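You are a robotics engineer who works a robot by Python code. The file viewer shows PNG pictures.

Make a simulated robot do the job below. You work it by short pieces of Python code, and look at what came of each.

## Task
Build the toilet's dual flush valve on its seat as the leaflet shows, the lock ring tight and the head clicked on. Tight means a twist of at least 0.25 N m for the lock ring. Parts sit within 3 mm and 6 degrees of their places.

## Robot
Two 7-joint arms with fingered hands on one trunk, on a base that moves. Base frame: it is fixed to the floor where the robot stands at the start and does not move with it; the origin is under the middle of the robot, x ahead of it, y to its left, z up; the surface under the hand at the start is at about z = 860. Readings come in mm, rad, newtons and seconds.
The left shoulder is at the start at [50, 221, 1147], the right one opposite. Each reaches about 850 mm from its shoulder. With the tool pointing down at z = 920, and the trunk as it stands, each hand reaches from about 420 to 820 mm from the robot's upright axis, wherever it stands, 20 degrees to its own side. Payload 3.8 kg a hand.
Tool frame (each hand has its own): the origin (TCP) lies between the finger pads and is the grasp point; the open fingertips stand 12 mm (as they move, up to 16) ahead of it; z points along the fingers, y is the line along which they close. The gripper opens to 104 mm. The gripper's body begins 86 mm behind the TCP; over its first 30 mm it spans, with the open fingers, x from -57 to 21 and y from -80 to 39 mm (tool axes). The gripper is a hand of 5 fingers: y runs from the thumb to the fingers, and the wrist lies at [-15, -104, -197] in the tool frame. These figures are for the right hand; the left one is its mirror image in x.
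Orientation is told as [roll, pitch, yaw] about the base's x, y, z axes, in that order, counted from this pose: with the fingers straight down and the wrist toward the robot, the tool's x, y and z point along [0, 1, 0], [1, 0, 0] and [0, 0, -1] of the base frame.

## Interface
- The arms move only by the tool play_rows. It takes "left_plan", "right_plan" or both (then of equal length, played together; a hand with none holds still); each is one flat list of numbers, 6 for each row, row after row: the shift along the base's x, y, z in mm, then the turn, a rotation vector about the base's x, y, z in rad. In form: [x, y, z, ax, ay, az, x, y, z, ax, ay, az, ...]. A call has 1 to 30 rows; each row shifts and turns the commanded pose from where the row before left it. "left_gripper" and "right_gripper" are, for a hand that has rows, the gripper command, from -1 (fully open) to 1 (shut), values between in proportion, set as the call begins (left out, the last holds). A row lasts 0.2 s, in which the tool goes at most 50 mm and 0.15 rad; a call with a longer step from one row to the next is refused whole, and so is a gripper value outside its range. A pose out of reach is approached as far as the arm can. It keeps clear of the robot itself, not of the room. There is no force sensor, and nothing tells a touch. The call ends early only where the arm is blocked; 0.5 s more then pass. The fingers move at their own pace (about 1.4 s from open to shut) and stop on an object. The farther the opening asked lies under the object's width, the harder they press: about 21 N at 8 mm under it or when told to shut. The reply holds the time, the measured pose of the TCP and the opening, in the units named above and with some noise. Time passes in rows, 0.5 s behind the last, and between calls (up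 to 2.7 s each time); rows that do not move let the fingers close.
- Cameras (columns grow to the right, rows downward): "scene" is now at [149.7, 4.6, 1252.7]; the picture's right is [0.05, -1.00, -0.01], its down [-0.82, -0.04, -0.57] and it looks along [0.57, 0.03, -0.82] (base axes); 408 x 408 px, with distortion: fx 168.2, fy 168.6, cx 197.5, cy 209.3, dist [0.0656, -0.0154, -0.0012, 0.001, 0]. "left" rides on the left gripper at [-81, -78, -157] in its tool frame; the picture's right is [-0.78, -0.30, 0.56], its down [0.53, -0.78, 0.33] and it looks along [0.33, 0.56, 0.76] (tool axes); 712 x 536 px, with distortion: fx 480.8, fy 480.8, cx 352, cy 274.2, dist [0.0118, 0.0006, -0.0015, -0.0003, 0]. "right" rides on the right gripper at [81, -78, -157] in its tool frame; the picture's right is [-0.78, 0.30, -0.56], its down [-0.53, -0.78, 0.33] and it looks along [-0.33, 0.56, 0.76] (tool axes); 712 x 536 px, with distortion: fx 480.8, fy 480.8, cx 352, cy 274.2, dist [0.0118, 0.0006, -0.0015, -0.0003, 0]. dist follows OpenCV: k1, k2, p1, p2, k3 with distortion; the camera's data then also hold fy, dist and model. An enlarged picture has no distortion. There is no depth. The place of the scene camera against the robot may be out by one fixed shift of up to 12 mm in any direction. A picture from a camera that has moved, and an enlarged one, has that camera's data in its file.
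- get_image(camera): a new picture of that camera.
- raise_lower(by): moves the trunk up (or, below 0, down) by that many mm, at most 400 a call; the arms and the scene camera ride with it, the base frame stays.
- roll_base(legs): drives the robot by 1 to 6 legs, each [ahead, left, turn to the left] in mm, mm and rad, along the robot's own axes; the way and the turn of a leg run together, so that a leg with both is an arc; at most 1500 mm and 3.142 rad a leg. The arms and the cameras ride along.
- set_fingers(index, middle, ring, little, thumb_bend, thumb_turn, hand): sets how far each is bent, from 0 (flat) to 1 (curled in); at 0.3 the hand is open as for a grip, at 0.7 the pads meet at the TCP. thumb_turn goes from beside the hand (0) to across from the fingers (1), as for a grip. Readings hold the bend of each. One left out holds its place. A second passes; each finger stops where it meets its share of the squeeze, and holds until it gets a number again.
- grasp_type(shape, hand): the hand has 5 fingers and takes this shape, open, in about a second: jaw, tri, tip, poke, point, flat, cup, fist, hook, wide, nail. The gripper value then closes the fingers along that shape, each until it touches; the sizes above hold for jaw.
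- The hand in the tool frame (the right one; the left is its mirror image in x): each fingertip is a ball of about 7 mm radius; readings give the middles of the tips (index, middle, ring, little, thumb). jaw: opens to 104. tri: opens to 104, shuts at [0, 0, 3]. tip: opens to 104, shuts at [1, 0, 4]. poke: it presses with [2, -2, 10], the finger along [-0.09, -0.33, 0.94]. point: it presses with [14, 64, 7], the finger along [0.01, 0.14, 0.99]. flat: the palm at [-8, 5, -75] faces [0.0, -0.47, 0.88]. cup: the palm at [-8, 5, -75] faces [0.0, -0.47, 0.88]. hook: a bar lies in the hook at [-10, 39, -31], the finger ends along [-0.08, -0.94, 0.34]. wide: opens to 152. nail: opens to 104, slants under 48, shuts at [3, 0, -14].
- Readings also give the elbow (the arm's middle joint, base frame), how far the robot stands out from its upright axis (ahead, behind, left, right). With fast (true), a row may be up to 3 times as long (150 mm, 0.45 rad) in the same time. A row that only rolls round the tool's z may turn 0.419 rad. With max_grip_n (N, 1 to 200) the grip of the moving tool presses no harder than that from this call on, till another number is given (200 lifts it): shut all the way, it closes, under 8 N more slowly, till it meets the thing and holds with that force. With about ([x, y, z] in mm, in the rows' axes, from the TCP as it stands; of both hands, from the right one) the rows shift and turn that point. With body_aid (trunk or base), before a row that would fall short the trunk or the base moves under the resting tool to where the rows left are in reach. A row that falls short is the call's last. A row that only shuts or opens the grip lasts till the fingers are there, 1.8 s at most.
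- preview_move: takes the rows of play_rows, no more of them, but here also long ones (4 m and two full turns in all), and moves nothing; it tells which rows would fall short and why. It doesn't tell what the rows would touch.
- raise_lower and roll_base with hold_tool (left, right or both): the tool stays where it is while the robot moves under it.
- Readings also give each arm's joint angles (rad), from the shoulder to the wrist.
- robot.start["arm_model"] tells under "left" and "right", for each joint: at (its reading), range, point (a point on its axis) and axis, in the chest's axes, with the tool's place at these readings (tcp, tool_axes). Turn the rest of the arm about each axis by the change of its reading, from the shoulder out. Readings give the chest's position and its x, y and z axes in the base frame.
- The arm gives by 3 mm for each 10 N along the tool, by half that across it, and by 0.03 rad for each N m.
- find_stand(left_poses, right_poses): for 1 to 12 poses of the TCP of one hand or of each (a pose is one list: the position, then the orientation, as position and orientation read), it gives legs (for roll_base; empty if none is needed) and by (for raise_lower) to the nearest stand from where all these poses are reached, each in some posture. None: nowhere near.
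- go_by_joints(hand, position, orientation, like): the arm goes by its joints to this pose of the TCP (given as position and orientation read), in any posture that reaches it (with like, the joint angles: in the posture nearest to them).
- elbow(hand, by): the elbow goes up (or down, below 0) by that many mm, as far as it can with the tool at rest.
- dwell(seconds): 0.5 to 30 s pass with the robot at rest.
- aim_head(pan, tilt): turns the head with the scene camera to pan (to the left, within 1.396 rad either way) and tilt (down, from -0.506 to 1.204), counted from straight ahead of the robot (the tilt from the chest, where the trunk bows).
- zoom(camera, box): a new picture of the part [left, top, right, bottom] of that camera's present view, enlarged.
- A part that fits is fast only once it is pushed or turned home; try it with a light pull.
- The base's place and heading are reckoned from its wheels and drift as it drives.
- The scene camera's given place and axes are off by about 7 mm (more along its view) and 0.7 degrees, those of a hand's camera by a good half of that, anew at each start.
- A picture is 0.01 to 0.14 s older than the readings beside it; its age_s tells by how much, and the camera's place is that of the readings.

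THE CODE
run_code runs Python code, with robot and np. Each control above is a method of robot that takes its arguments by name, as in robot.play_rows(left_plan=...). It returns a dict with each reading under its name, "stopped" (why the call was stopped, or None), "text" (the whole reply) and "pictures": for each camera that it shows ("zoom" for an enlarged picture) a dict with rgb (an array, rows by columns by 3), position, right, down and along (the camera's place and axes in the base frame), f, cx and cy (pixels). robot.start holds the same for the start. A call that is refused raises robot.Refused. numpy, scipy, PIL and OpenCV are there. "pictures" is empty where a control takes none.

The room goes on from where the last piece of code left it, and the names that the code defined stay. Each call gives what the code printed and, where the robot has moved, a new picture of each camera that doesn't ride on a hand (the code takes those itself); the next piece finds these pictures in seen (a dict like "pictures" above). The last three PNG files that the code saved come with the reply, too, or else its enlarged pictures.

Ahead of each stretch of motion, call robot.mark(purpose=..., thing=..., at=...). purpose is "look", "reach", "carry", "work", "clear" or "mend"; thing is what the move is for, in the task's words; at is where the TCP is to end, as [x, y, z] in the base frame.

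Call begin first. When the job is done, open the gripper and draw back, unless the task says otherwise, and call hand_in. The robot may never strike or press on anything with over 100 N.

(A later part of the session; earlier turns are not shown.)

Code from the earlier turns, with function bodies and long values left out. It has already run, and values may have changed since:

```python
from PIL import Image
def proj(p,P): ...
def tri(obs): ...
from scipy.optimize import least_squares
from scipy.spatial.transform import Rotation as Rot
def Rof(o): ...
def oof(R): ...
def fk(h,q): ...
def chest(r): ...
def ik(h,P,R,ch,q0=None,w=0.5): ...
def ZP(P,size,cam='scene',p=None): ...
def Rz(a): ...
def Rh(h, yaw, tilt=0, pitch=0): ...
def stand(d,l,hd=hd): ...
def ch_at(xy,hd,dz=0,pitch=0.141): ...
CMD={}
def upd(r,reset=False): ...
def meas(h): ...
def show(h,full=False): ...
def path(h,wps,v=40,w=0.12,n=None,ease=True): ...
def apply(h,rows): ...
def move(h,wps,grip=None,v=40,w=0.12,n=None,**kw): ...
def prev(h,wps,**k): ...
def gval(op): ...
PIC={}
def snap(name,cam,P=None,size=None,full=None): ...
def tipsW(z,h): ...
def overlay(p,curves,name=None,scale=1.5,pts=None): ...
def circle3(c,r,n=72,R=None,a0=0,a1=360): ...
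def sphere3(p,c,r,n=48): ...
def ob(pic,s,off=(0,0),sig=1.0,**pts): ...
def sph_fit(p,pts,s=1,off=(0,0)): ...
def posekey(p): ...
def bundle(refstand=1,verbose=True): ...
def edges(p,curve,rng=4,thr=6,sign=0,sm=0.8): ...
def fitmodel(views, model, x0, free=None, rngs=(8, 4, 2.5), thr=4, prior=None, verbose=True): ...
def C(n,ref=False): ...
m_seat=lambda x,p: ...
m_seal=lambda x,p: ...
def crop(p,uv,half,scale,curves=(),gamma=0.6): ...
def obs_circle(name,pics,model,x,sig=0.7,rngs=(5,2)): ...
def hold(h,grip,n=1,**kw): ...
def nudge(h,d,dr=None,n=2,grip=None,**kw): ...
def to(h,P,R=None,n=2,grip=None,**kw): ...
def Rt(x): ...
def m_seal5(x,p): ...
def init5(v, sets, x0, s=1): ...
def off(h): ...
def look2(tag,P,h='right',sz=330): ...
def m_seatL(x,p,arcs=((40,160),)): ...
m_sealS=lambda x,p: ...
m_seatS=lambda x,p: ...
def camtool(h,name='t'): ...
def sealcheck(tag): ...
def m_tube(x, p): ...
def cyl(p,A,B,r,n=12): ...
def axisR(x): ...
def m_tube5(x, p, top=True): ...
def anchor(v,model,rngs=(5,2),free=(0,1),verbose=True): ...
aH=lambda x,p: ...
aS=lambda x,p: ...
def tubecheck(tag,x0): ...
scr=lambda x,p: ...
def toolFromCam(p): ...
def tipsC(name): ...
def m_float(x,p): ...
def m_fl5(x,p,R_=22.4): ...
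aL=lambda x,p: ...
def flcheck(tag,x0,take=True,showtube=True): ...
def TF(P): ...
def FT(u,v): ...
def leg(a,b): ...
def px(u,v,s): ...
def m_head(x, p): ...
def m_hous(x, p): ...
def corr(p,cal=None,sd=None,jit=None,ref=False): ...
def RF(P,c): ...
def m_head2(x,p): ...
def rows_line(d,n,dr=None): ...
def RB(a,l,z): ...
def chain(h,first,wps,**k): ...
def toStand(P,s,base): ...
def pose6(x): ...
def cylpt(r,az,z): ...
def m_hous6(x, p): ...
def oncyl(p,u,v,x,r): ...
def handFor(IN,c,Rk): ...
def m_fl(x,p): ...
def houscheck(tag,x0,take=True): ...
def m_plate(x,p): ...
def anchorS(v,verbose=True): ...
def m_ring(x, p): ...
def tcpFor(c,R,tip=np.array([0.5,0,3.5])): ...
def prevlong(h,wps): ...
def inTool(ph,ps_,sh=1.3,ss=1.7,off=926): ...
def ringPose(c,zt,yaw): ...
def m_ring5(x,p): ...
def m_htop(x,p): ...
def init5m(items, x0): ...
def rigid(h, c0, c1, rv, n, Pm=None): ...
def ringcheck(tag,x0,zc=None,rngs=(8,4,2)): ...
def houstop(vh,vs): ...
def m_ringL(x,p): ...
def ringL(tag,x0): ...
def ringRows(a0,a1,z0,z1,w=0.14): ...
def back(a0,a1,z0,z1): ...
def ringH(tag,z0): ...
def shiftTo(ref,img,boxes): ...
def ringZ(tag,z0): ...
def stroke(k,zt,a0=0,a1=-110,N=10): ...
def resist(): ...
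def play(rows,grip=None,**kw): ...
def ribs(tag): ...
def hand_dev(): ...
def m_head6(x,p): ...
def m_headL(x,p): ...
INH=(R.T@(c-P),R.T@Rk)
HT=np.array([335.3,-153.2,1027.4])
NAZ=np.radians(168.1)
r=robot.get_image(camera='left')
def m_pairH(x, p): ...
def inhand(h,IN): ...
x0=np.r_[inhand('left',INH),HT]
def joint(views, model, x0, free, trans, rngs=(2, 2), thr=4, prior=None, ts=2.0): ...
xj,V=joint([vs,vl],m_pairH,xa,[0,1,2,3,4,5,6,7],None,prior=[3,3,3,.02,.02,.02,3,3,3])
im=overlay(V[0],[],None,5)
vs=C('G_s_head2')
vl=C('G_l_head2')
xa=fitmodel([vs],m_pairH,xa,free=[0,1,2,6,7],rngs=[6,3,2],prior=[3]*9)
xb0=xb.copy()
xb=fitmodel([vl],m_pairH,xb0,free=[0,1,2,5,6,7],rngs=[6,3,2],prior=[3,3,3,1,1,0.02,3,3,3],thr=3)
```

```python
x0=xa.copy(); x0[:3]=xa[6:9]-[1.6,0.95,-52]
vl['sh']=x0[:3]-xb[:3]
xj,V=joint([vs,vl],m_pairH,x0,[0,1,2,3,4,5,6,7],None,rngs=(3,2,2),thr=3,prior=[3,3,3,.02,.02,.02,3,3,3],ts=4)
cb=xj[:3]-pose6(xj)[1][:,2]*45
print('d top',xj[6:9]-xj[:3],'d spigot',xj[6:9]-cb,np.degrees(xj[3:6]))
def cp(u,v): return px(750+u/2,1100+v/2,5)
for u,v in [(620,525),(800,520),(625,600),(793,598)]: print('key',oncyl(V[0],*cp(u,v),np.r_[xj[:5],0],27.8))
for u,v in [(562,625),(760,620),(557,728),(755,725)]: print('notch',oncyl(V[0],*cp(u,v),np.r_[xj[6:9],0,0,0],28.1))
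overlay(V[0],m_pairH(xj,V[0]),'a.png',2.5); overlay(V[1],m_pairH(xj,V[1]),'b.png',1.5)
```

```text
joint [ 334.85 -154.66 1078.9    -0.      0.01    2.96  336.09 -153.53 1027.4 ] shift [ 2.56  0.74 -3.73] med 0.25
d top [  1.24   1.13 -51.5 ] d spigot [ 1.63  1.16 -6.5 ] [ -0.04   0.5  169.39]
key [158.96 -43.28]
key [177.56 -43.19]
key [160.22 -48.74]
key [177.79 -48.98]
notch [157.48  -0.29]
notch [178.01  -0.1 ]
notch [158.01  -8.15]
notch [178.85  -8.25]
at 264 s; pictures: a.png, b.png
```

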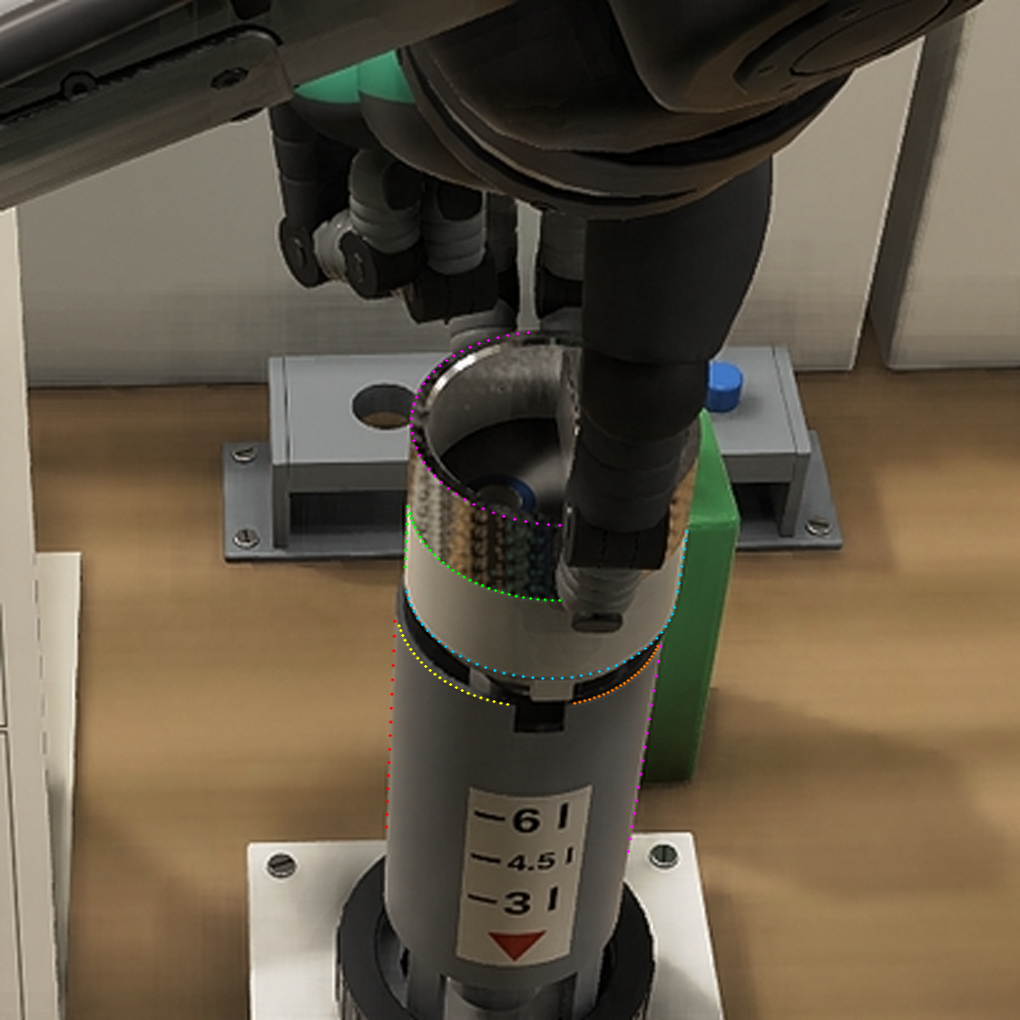

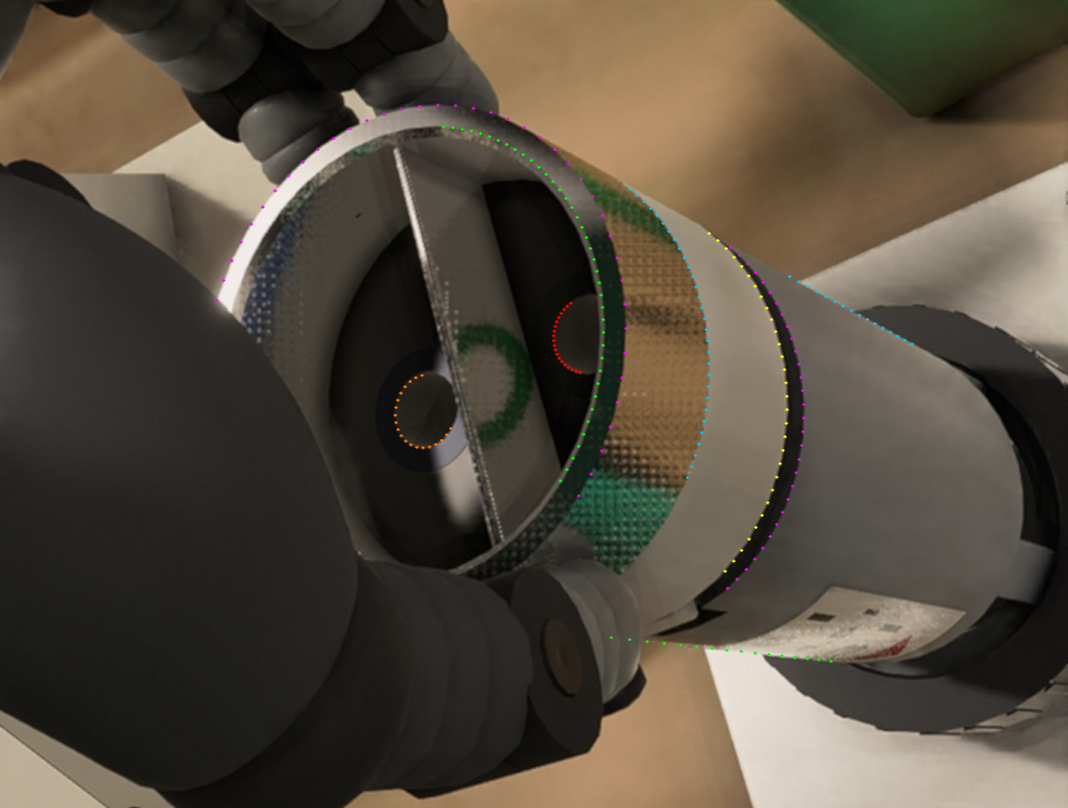

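```python
rows=np.array([[1.5,1.1,0,0,-0.003,-0.005],[0,0,-1.0,0,0,0],[0,0,-2,0,0,0],[0,0,-2,0,0,0],[0,0,-2,0,0,0]])
play({'left':rows}); show('left',True)
snap('G_s_head3','scene',HT+[0,0,15],68); snap('G_l_head3','left',HT+[0,0,15],300)
def refit(ns,nl,xprev,d):
    vs=C(ns); vl=C(nl); x0=xprev.copy(); x0[:3]+=d
    # the head keeps its place in the hand camera
    xb_=xb.copy(); dd=toolFromCam(PIC[nl])[0]-toolFromCam(PIC['G_l_head2'])[0]; xb_[:3]+=dd
    xb_=fitmodel([vl],lambda x,p:m_pairH(x,p)[:6],xb_,free=[0,1,2],rngs=[5,3,2],thr=3,verbose=False)
    vl['sh']=x0[:3]-xb_[:3]
    xj,V=joint([vs,vl],m_pairH,x0,[0,1,2,3,4,5,6,7],None,rngs=(3,2,2),thr=3,prior=[3,3,3,.02,.02,.02,3,3,3],ts=4)
    cb=xj[:3]-pose6(xj)[1][:,2]*45
    print('d top',xj[6:9]-xj[:3],'d spigot',xj[6:9]-cb,np.degrees(xj[3:6]))
    overlay(V[0],m_pairH(xj,V[0]),'a.png',2.5); overlay(V[1],m_pairH(xj,V[1]),'b.png',1.5)
    return xj
d=meas('left')[0]-np.array([335.1,-154.5,1073.3]); print(d)
xj3=refit('G_s_head3','G_l_head3',xj,d)
```

```text
TEXT: ["left joints allow a turn about the tool's z of: [2.793, -1.745]"]
left t 265.7 pos [ 338.5 -151.9 1070.5] ori [-0.001, 0.003, -0.11] open 46.0 | meas-cmd [-1.6  0.7  0.1] [-3. -7. -4.]
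  tips [[-8.1, 27.7, 4.2], [9.8, 27.8, 3.3], [25.8, -3.8, -65.7], [37.1, -4.5, -70.3], [0.0, -35.1, 2.3]] bend [0.54, 0.54, 1.0, 1.0, 0.51, 1.0] 
  q [1.122, 0.227, -1.182, 1.705, 0.485, -1.747, 1.299] elbow [208.7, 191.6, 1183.7] chest [-149.0, 12.8, 1304.0] [0.9693, -0.2451, -0.0197] base [-124.6, 9.3, -0.247]
[ 3.4  2.6 -2.8]
joint [ 338.24 -151.44 1076.11   -0.01   -0.      2.95  336.02 -153.47 1027.4 ] shift [ 2.54  0.54 -3.95] med 0.25
d top [ -2.23  -2.03 -48.71] d spigot [-2.4  -1.69 -3.71] [ -0.44  -0.22 169.03]
at 266 s; pictures: scene, a.png, b.png
```

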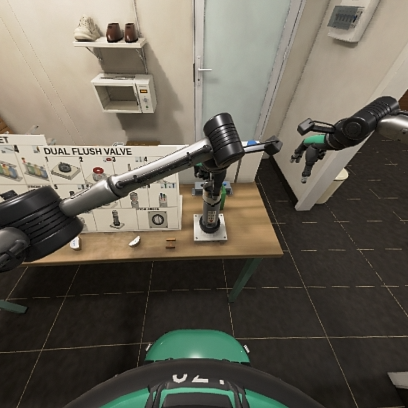

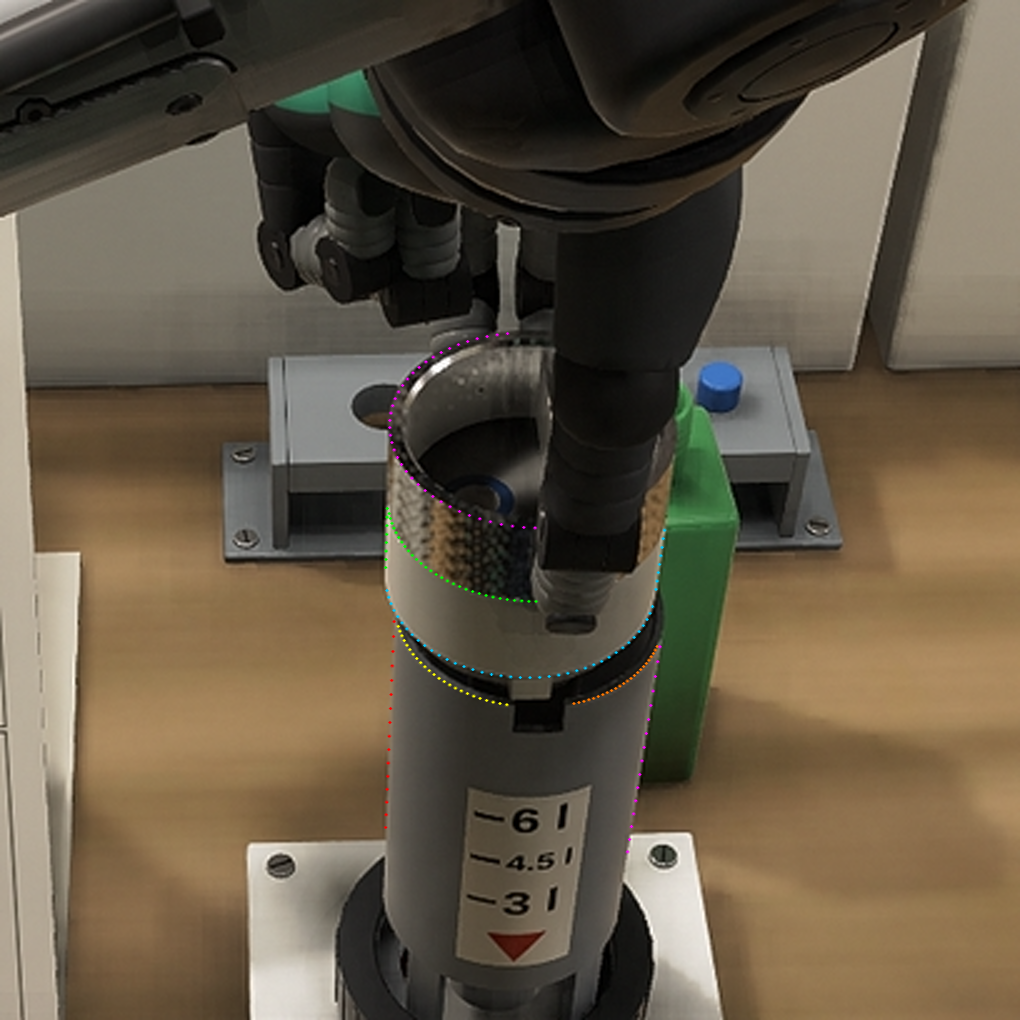

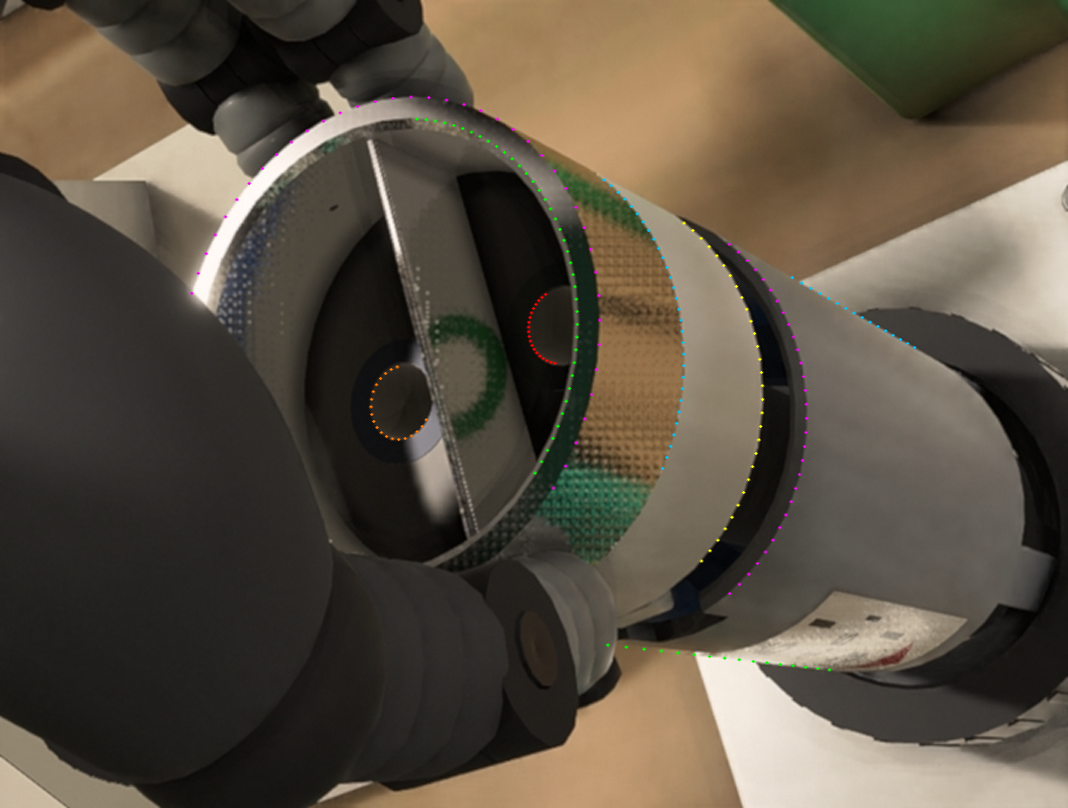

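```python
P3=meas('left')[0].copy()
rows=np.array([[-1.4,-1.0,0.8,0,0,0],[-1.4,-1.0,0,0,0,0],[0,0,0,0,0,0]])
play({'left':rows}); show('left')
snap('G_s_head4','scene',HT+[0,0,15],68); snap('G_l_head4','left',HT+[0,0,15],300)
d=meas('left')[0]-P3; print(d)
xj4=refit('G_s_head4','G_l_head4',xj3,d)
```

```text
TEXT: ["left joints allow a turn about the tool's z of: [2.793, -1.745]"]
left t 266.7 pos [ 336.3 -153.9 1071.8] ori [-0.001, 0.005, -0.11] open 45.3 | meas-cmd [-1.   0.7  0.6] [-2. -5. -4.]
[-2.2 -2.   1.3]
joint [ 336.51 -153.41 1075.76    0.01    0.01    2.95  336.05 -153.48 1027.4 ] shift [ 2.54 -0.46 -3.67] med 0.24
d top [ -0.46  -0.06 -48.36] d spigot [-0.13 -0.63 -3.36] [  0.73   0.41 168.84]
at 267 s; pictures: scene, a.png, b.png
```

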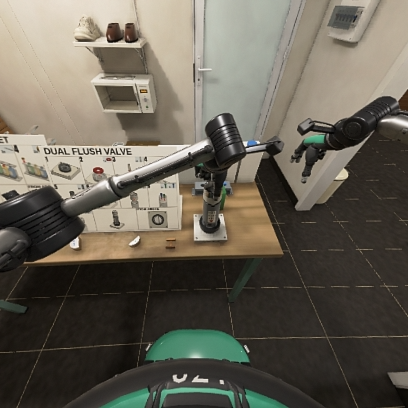

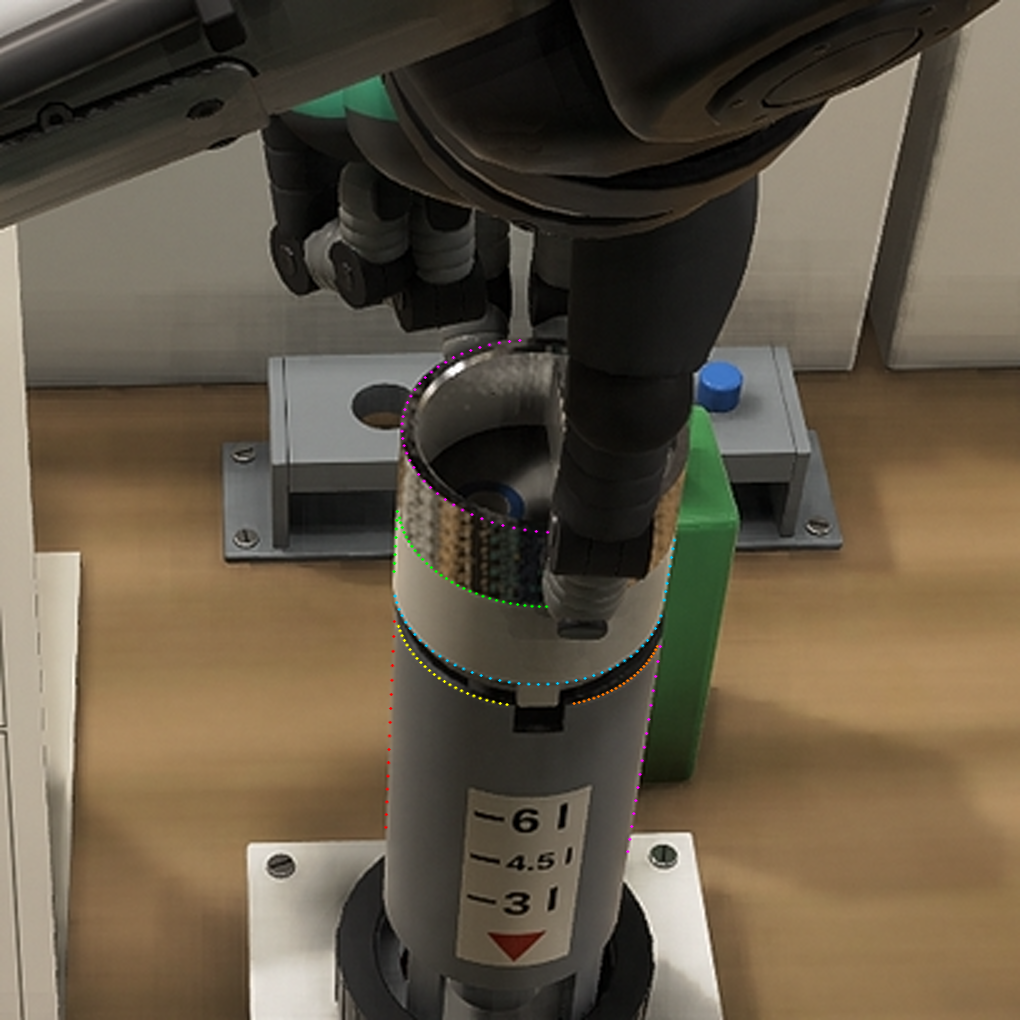

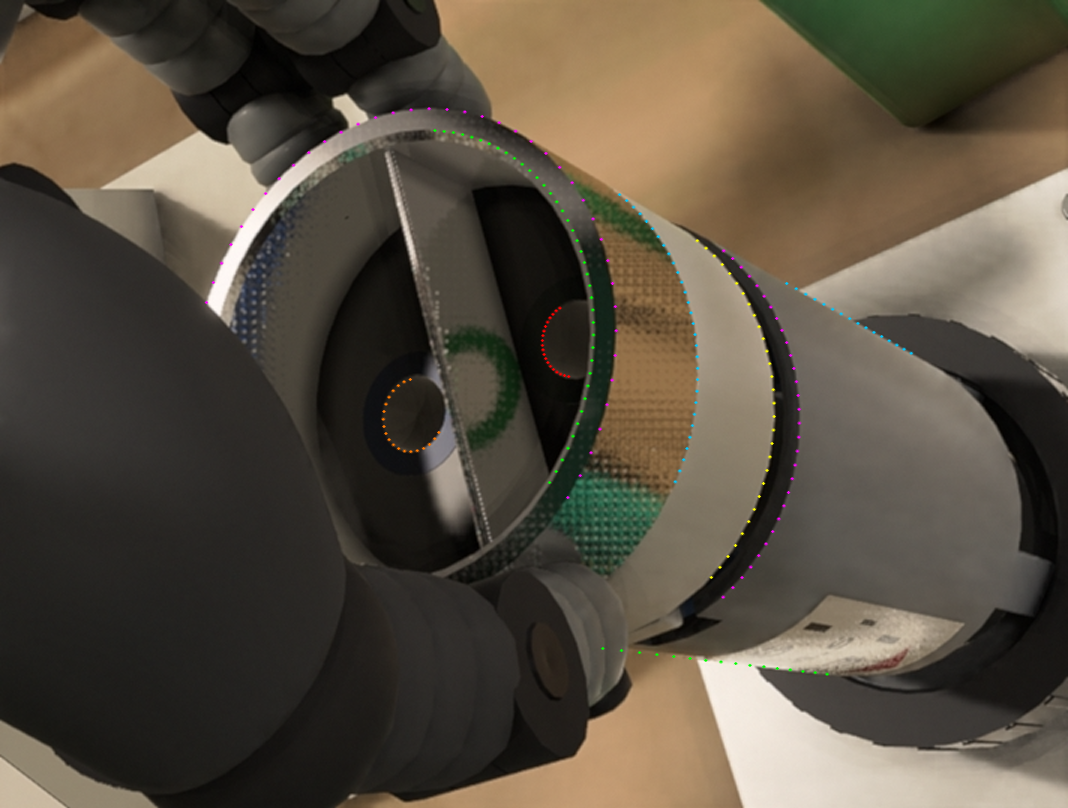

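```python
P4=meas('left')[0].copy()
rows=np.array([[-0.2,-0.4,-1.5,0,0,0],[0,0,-2,0,0,0],[0,0,-2,0,0,0],[0,0,-2,0,0,0]])
play({'left':rows}); show('left',True)
snap('G_s_head5','scene',HT+[0,0,15],68); snap('G_l_head5','left',HT+[0,0,15],300)
d=meas('left')[0]-P4; print(d)
xj5=refit('G_s_head5','G_l_head5',xj4,d)
```

```text
TEXT: ["left joints allow a turn about the tool's z of: [2.793, -1.745]"]
left t 268.0 pos [ 337.1 -155.6 1068.9] ori [-0.003, 0.005, -0.11] open 45.9 | meas-cmd [ 0.  -0.6  5.2] [-4. -4. -4.]
  tips [[-8.3, 28.2, 3.8], [9.8, 27.8, 3.3], [25.8, -3.8, -65.7], [37.1, -4.5, -70.3], [0.0, -35.1, 2.3]] bend [0.54, 0.54, 1.0, 1.0, 0.52, 1.0] 
  q [1.117, 0.216, -1.185, 1.693, 0.48, -1.742, 1.302] elbow [208.2, 187.0, 1180.4] chest [-149.4, 12.8, 1304.0] [0.9693, -0.2451, -0.0193] base [-124.6, 9.3, -0.247]
[ 0.8 -1.7 -2.9]
joint [ 337.25 -156.08 1073.36    0.07    0.02    2.95  336.09 -153.45 1027.4 ] shift [ 1.44  0.49 -4.24] med 0.23
d top [ -1.16   2.63 -45.96] d spigot [-0.09 -0.55 -1.08] [  4.05   1.36 168.78]
at 268 s; pictures: scene, a.png, b.png
```

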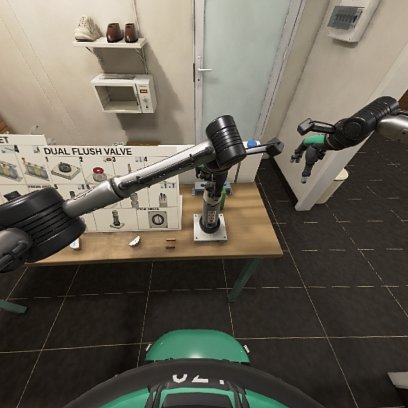

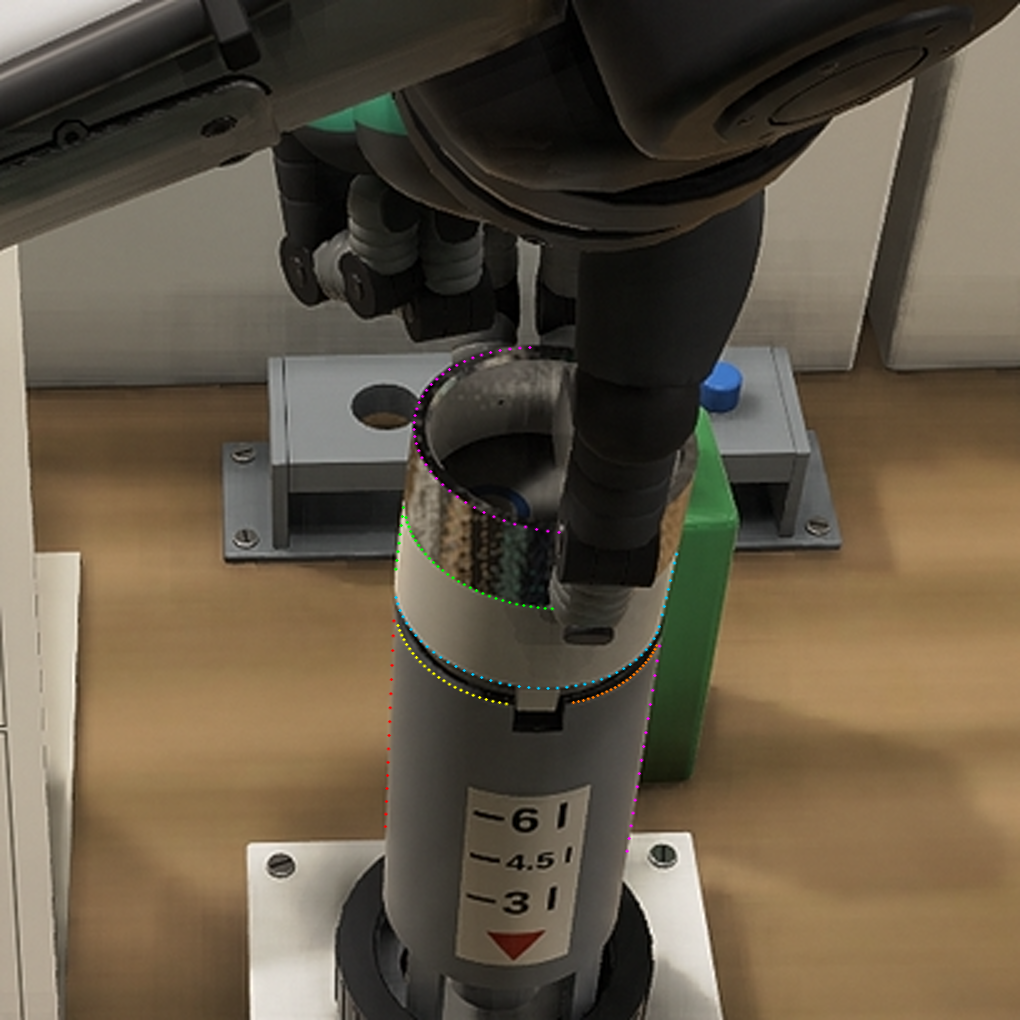

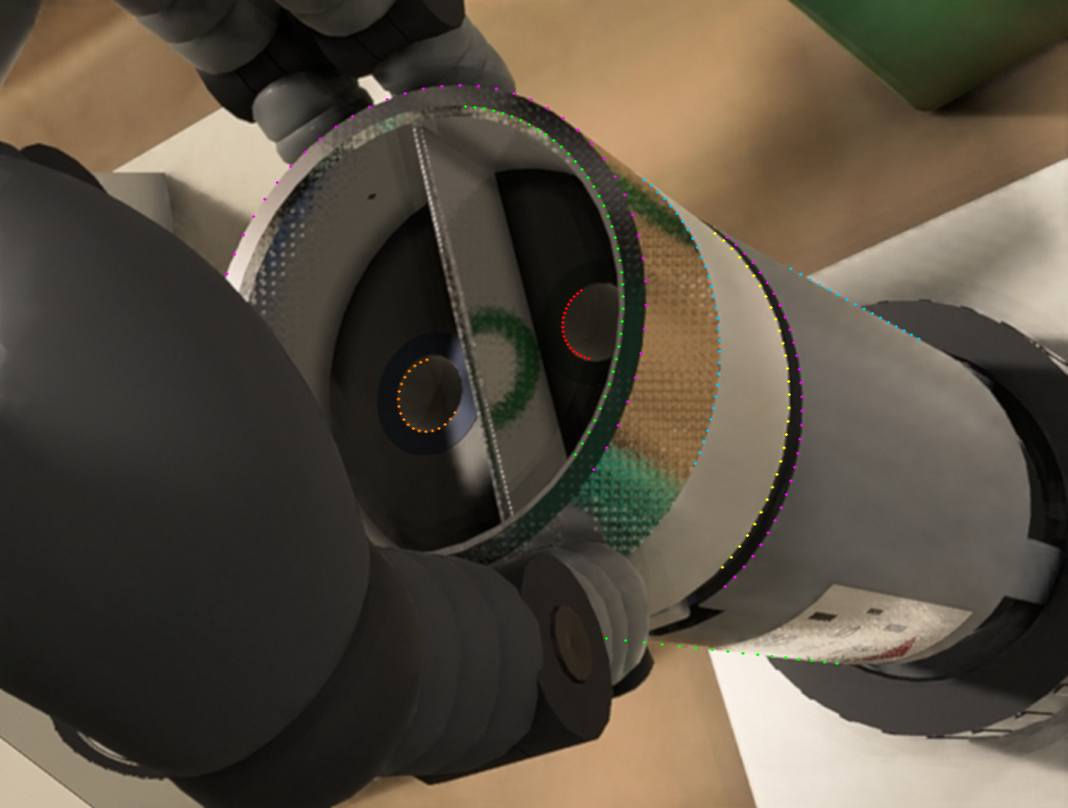

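```python
robot.mark(purpose='mend',thing='head',at=[336.5,-155.5,1069.5])
P5=meas('left')[0].copy()
rows=np.array([[0,0,3.0,0,0,0],[-0.3,-0.6,2.2,0,0,0],[0,-0.8,0,0,0,0],[0,0,0,0,0,0]])
play({'left':rows}); show('left',True)
snap('G_s_head6','scene',HT+[0,0,15],68); snap('G_l_head6','left',HT+[0,0,15],300)
d=meas('left')[0]-P5; print(d)
xj6=refit('G_s_head6','G_l_head6',xj5,d)
```

```text
TEXT: ["left joints allow a turn about the tool's z of: [2.793, -1.745]"]
left t 268.9 pos [ 335.1 -156.4 1068.3] ori [-0.001, 0.005, -0.11] open 45.9 | meas-cmd [-1.7  0.  -0.6] [-2. -5. -4.]
  tips [[-8.3, 28.2, 3.8], [9.8, 27.8, 3.3], [25.8, -3.8, -65.7], [37.1, -4.5, -70.3], [0.0, -35.1, 2.3]] bend [0.54, 0.54, 1.0, 1.0, 0.52, 1.0] 
  q [1.119, 0.211, -1.185, 1.695, 0.478, -1.751, 1.302] elbow [208.2, 186.6, 1181.1] chest [-148.5, 13.7, 1303.4] [0.9693, -0.245, -0.02] base [-124.6, 9.4, -0.247]
[-2.  -0.8 -0.6]
joint [ 333.75 -156.4  1074.72    0.07    0.01    2.94  336.1  -153.57 1027.4 ] shift [ 0.06  0.12 -3.32] med 0.32
d top [  2.36   2.82 -47.32] d spigot [ 2.87 -0.12 -2.42] [  3.75   0.66 168.15]
at 269 s; pictures: scene, a.png, b.png
```

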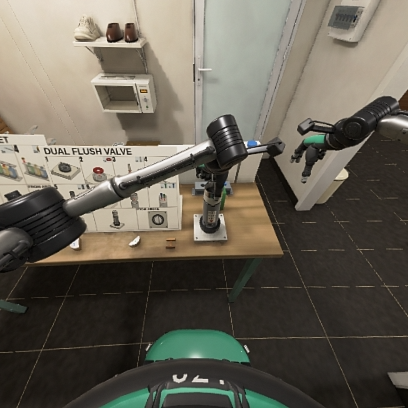

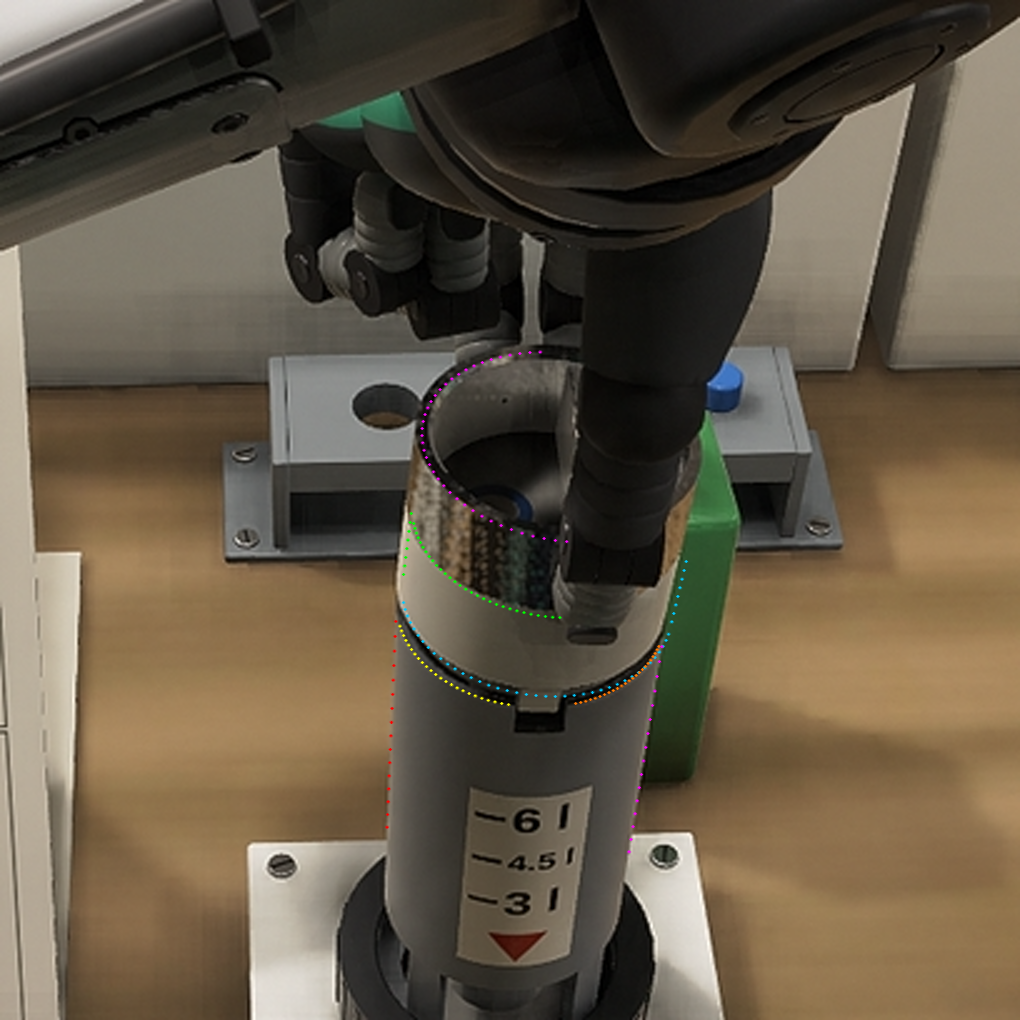

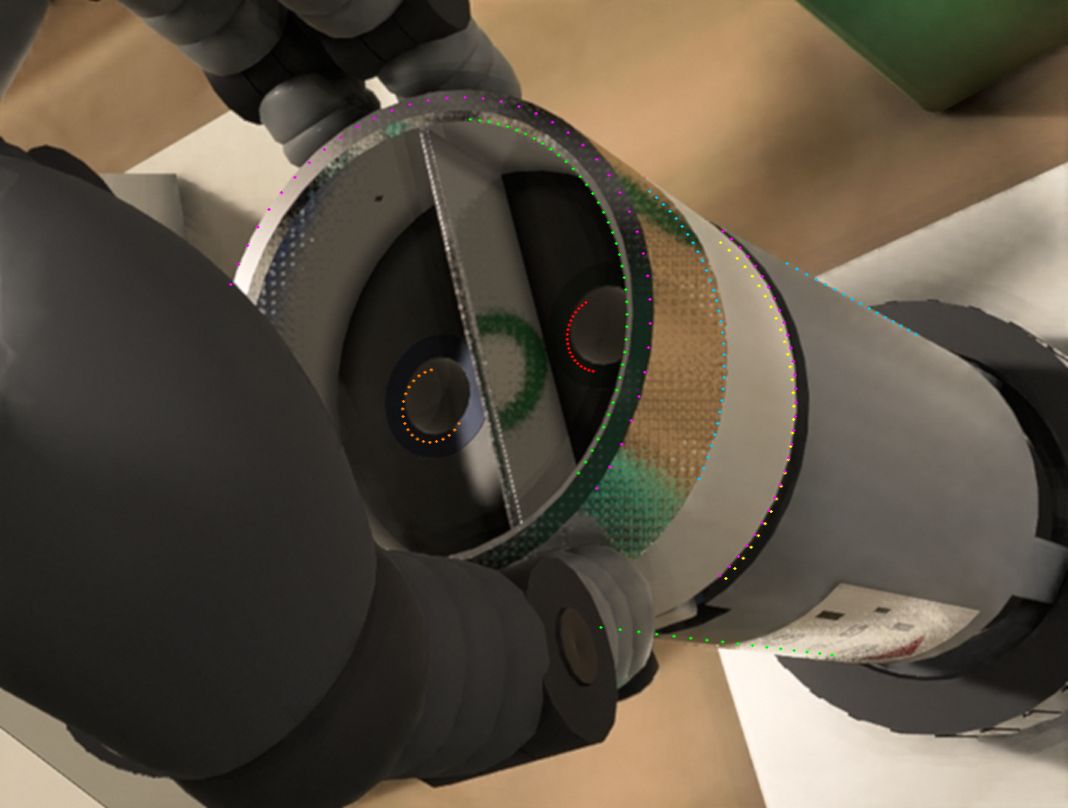

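```python
def refit(ns,nl,xprev,d=np.zeros(3)):
    vs=C(ns); vl=C(nl); x0=xprev.copy(); x0[:3]+=d
    # hand camera: find its shift from the housing silhouettes and the head
    best=None
    for dx in (-3,0,3):
        for dy in (-3,0,3):
            for dz in (0,4):
                xx=x0.copy(); s=np.array([dx,dy,dz]); xx[:3]+=s; xx[6:9]+=s
                xx=fitmodel([vl],lambda x,p:m_pairH(x,p)[:6],xx,free=[0,1,2,3,4],rngs=[8,4,2],thr=3,verbose=False,prior=[5,5,5,.03,.03,1,1,1,1])
                n=sum(len(edges(vl,c,1.5,3)) for c in m_pairH(xx,vl)[:6])
                if best is None or n>best[0]: best=(n,xx)
    xx=best[1]
    x0[3:5]=xx[3:5]
    x0=fitmodel([vs],m_pairH,x0,free=[0,1,2,6,7],rngs=[5,3,2],prior=[1,1,1,1,1,1,1,1,1],verbose=False)
    vl['sh']=x0[:3]-xx[:3]
    xj,V=joint([vs,vl],m_pairH,x0,[0,1,2,3,4,5,6,7],None,rngs=(4,3,2,2),thr=3,prior=[3,3,3,.03,.03,.02,3,3,3],ts=4)
    cb=xj[:3]-pose6(xj)[1][:,2]*48
    print('d top',xj[6:9]-xj[:3],'d spigot end',xj[6:9]-cb,np.degrees(xj[3:6]))
    overlay(V[0],m_pairH(xj,V[0]),'a.png',2.5); overlay(V[1],m_pairH(xj,V[1]),'b.png',1.5)
    return xj
xj6=refit('G_s_head6','G_l_head6',xj5,np.array([0,-0.6,0]))
```

```text
joint [ 335.26 -155.54 1075.26    0.07    0.01    2.94  340.25 -155.54 1027.4 ] shift [ 0.89  1.68 -2.44] med 0.27
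d top [  4.99  -0.01 -47.86] d spigot end [ 5.22 -3.12  0.04] [  3.72   0.27 168.52]
at 269 s; pictures: a.png, b.png
```

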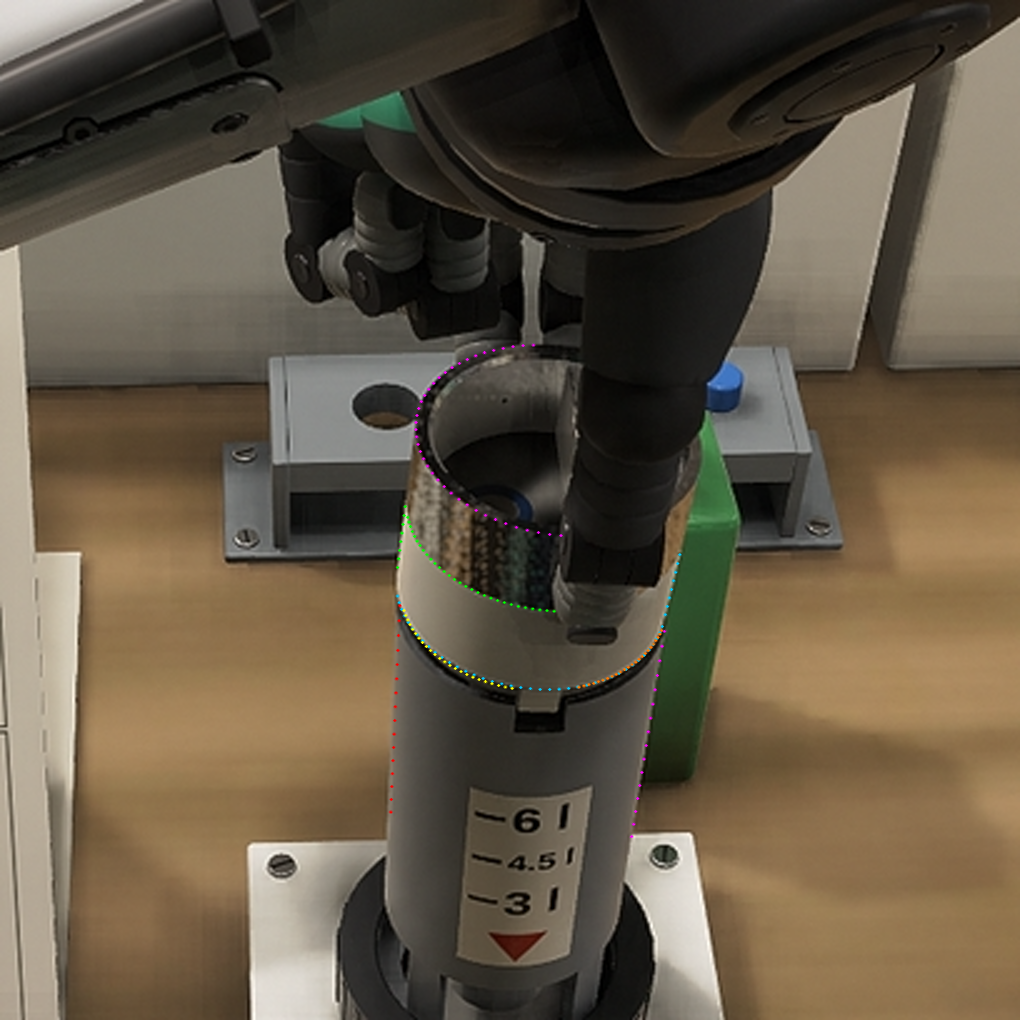

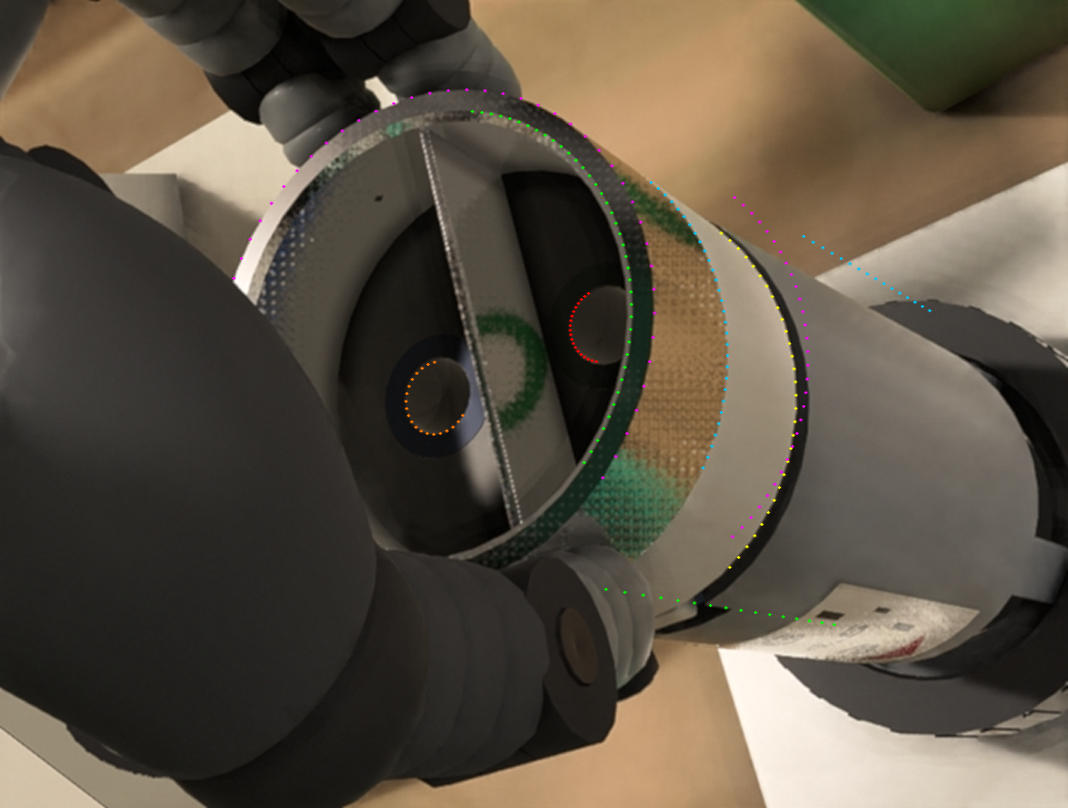

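```python
HTS=np.array([336.09,-153.5,1027.4])
def refit(ns,nl,xprev,d=np.zeros(3)):
    vs=C(ns); vl=C(nl); x0=xprev.copy(); x0[:3]+=d; x0[6:9]=HTS
    hm=lambda x,p:m_pairH(x,p)[:6] if p['cam']!='scene' else m_pairH(x,p)[:3]+m_pairH(x,p)[7:]
    best=None
    for dx in (-3,0,3):
        for dy in (-3,0,3):
            for dz in (0,4):
                xx=x0.copy(); xx[:3]+=[dx,dy,dz]
                xx=fitmodel([vl],hm,xx,free=[0,1,2,3,4],rngs=[8,4,2],thr=3,verbose=False,prior=[5,5,5,.03,.03,1,1,1,1])
                n=sum(len(edges(vl,c,1.5,3)) for c in hm(xx,vl))
                if best is None or n>best[0]: best=(n,xx)
    xx=best[1]; x0[3:5]=xx[3:5]
    x0=fitmodel([vs],hm,x0,free=[0,1,2],rngs=[4,2],prior=[.3,.3,.3,1,1,1,1,1,1],verbose=False)
    vl['sh']=x0[:3]-xx[:3]
    mm=lambda x,p:m_pairH(x,p) if p['cam']!='scene' else hm(x,p)
    xj,V=joint([vs,vl],mm,x0,[0,1,2,3,4,5],None,rngs=(4,3,2,2),thr=3,prior=[3,3,3,.03,.03,.02,3,3,3],ts=4)
    cb=xj[:3]-pose6(xj)[1][:,2]*48
    print('d top',xj[6:9]-xj[:3],'d spigot end',xj[6:9]-cb,np.degrees(xj[3:6]))
    overlay(V[0],m_pairH(xj,V[0]),'a.png',2.5); overlay(V[1],m_pairH(xj,V[1]),'b.png',1.5)
    return xj
xj6=refit('G_s_head6','G_l_head6',xj5,np.array([0,-0.6,0]))
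```

```text
joint [ 336.25 -156.01 1074.01    0.07    0.01    2.94  336.09 -153.5  1027.4 ] shift [ 1.77  1.16 -3.52] med 0.27
d top [ -0.16   2.51 -46.61] d spigot end [ 0.13 -0.64  1.29] [  3.77   0.35 168.64]
at 269 s; pictures: a.png, b.png
```

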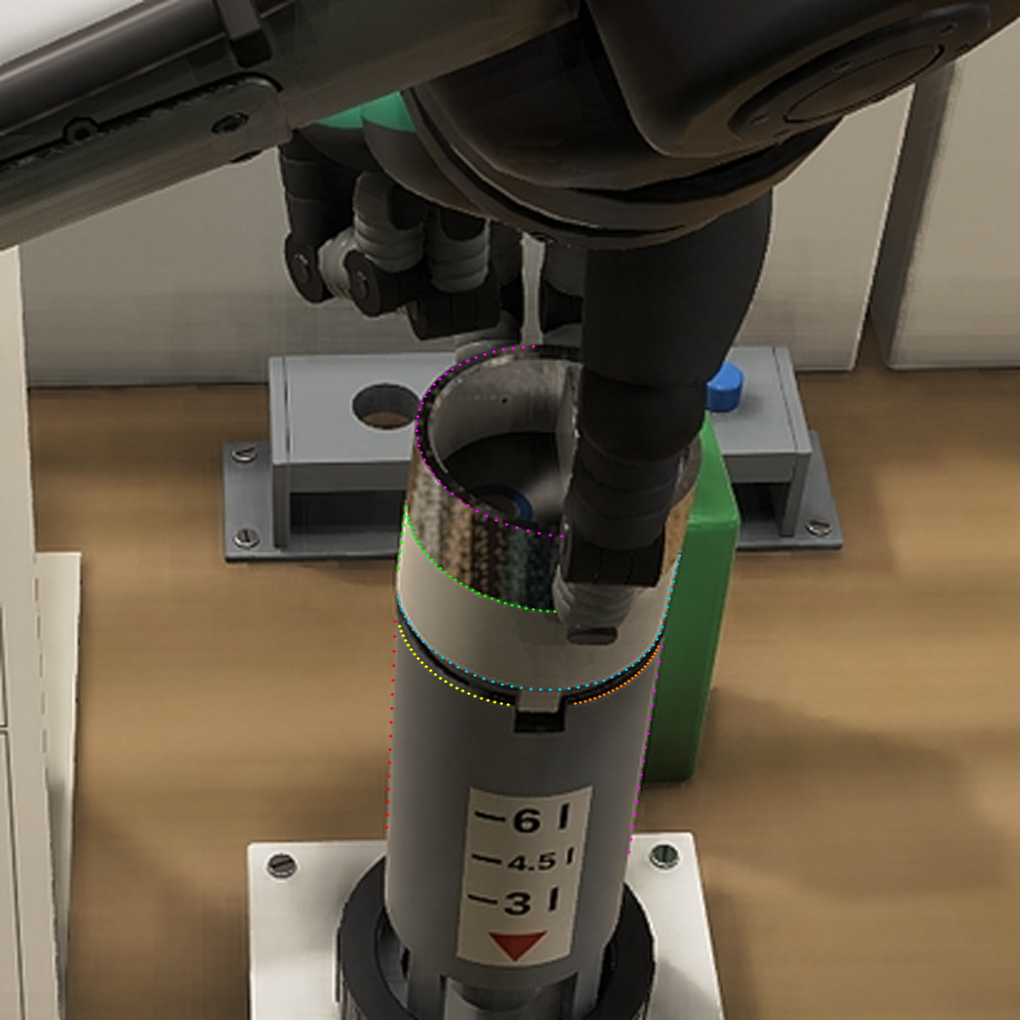

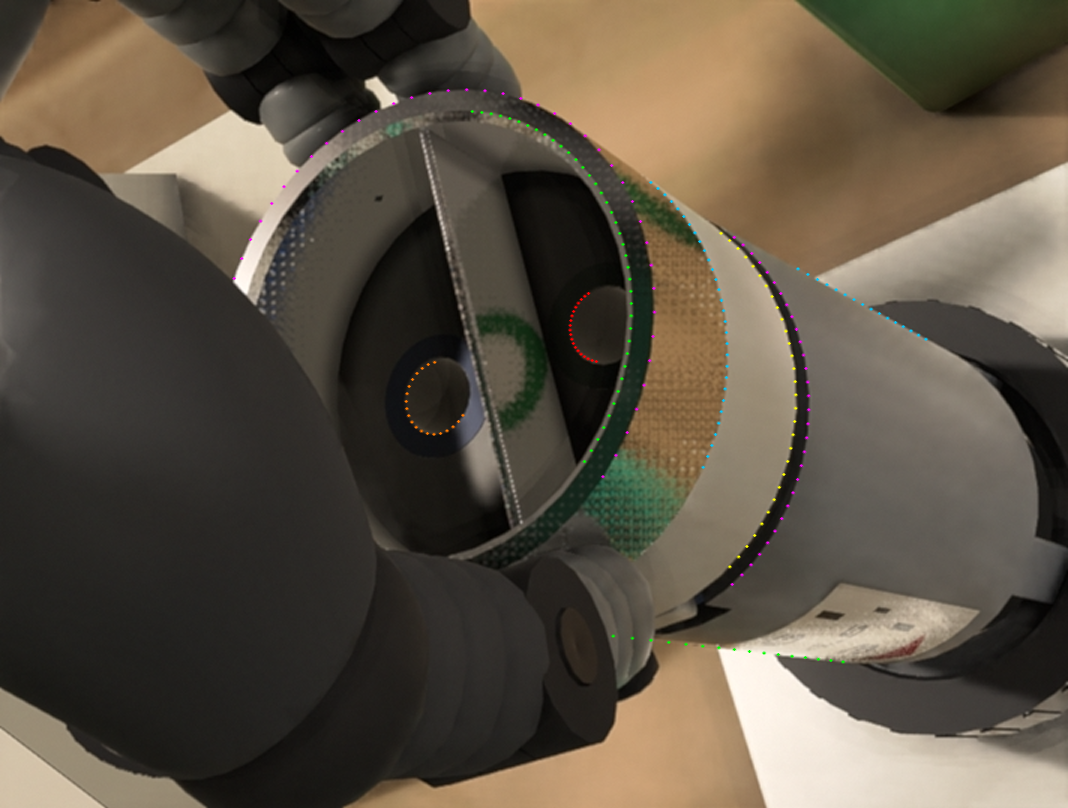

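```python
P6=meas('left')[0].copy()
rows=np.array([[0,-0.7,0.2,0,0,0],[0,-0.7,0,0,0,0]])
play({'left':rows}); show('left')
snap('G_s_head7','scene',HT+[0,0,15],68); snap('G_l_head7','left',HT+[0,0,15],300)
d=meas('left')[0]-P6; print(d)
xj7=refit('G_s_head7','G_l_head7',xj6,np.array([0,-0.8,0]))
```

```text
TEXT: ["left joints allow a turn about the tool's z of: [2.793, -1.745]"]
left t 269.8 pos [ 337.7 -158.  1067.4] ori [0.001, 0.003, -0.11] open 45.7 | meas-cmd [ 0.9 -0.2 -1.7] [-1. -7. -4.]
[ 2.6 -1.6 -0.9]
joint [ 335.2  -157.63 1074.73    0.1    -0.      2.93  336.09 -153.5  1027.4 ] shift [ 0.82  0.35 -2.25] med 0.26
d top [  0.89   4.14 -47.33] d spigot end [ 0.86 -0.61  0.43] [  5.67  -0.04 167.89]
at 270 s; pictures: scene, a.png, b.png
```

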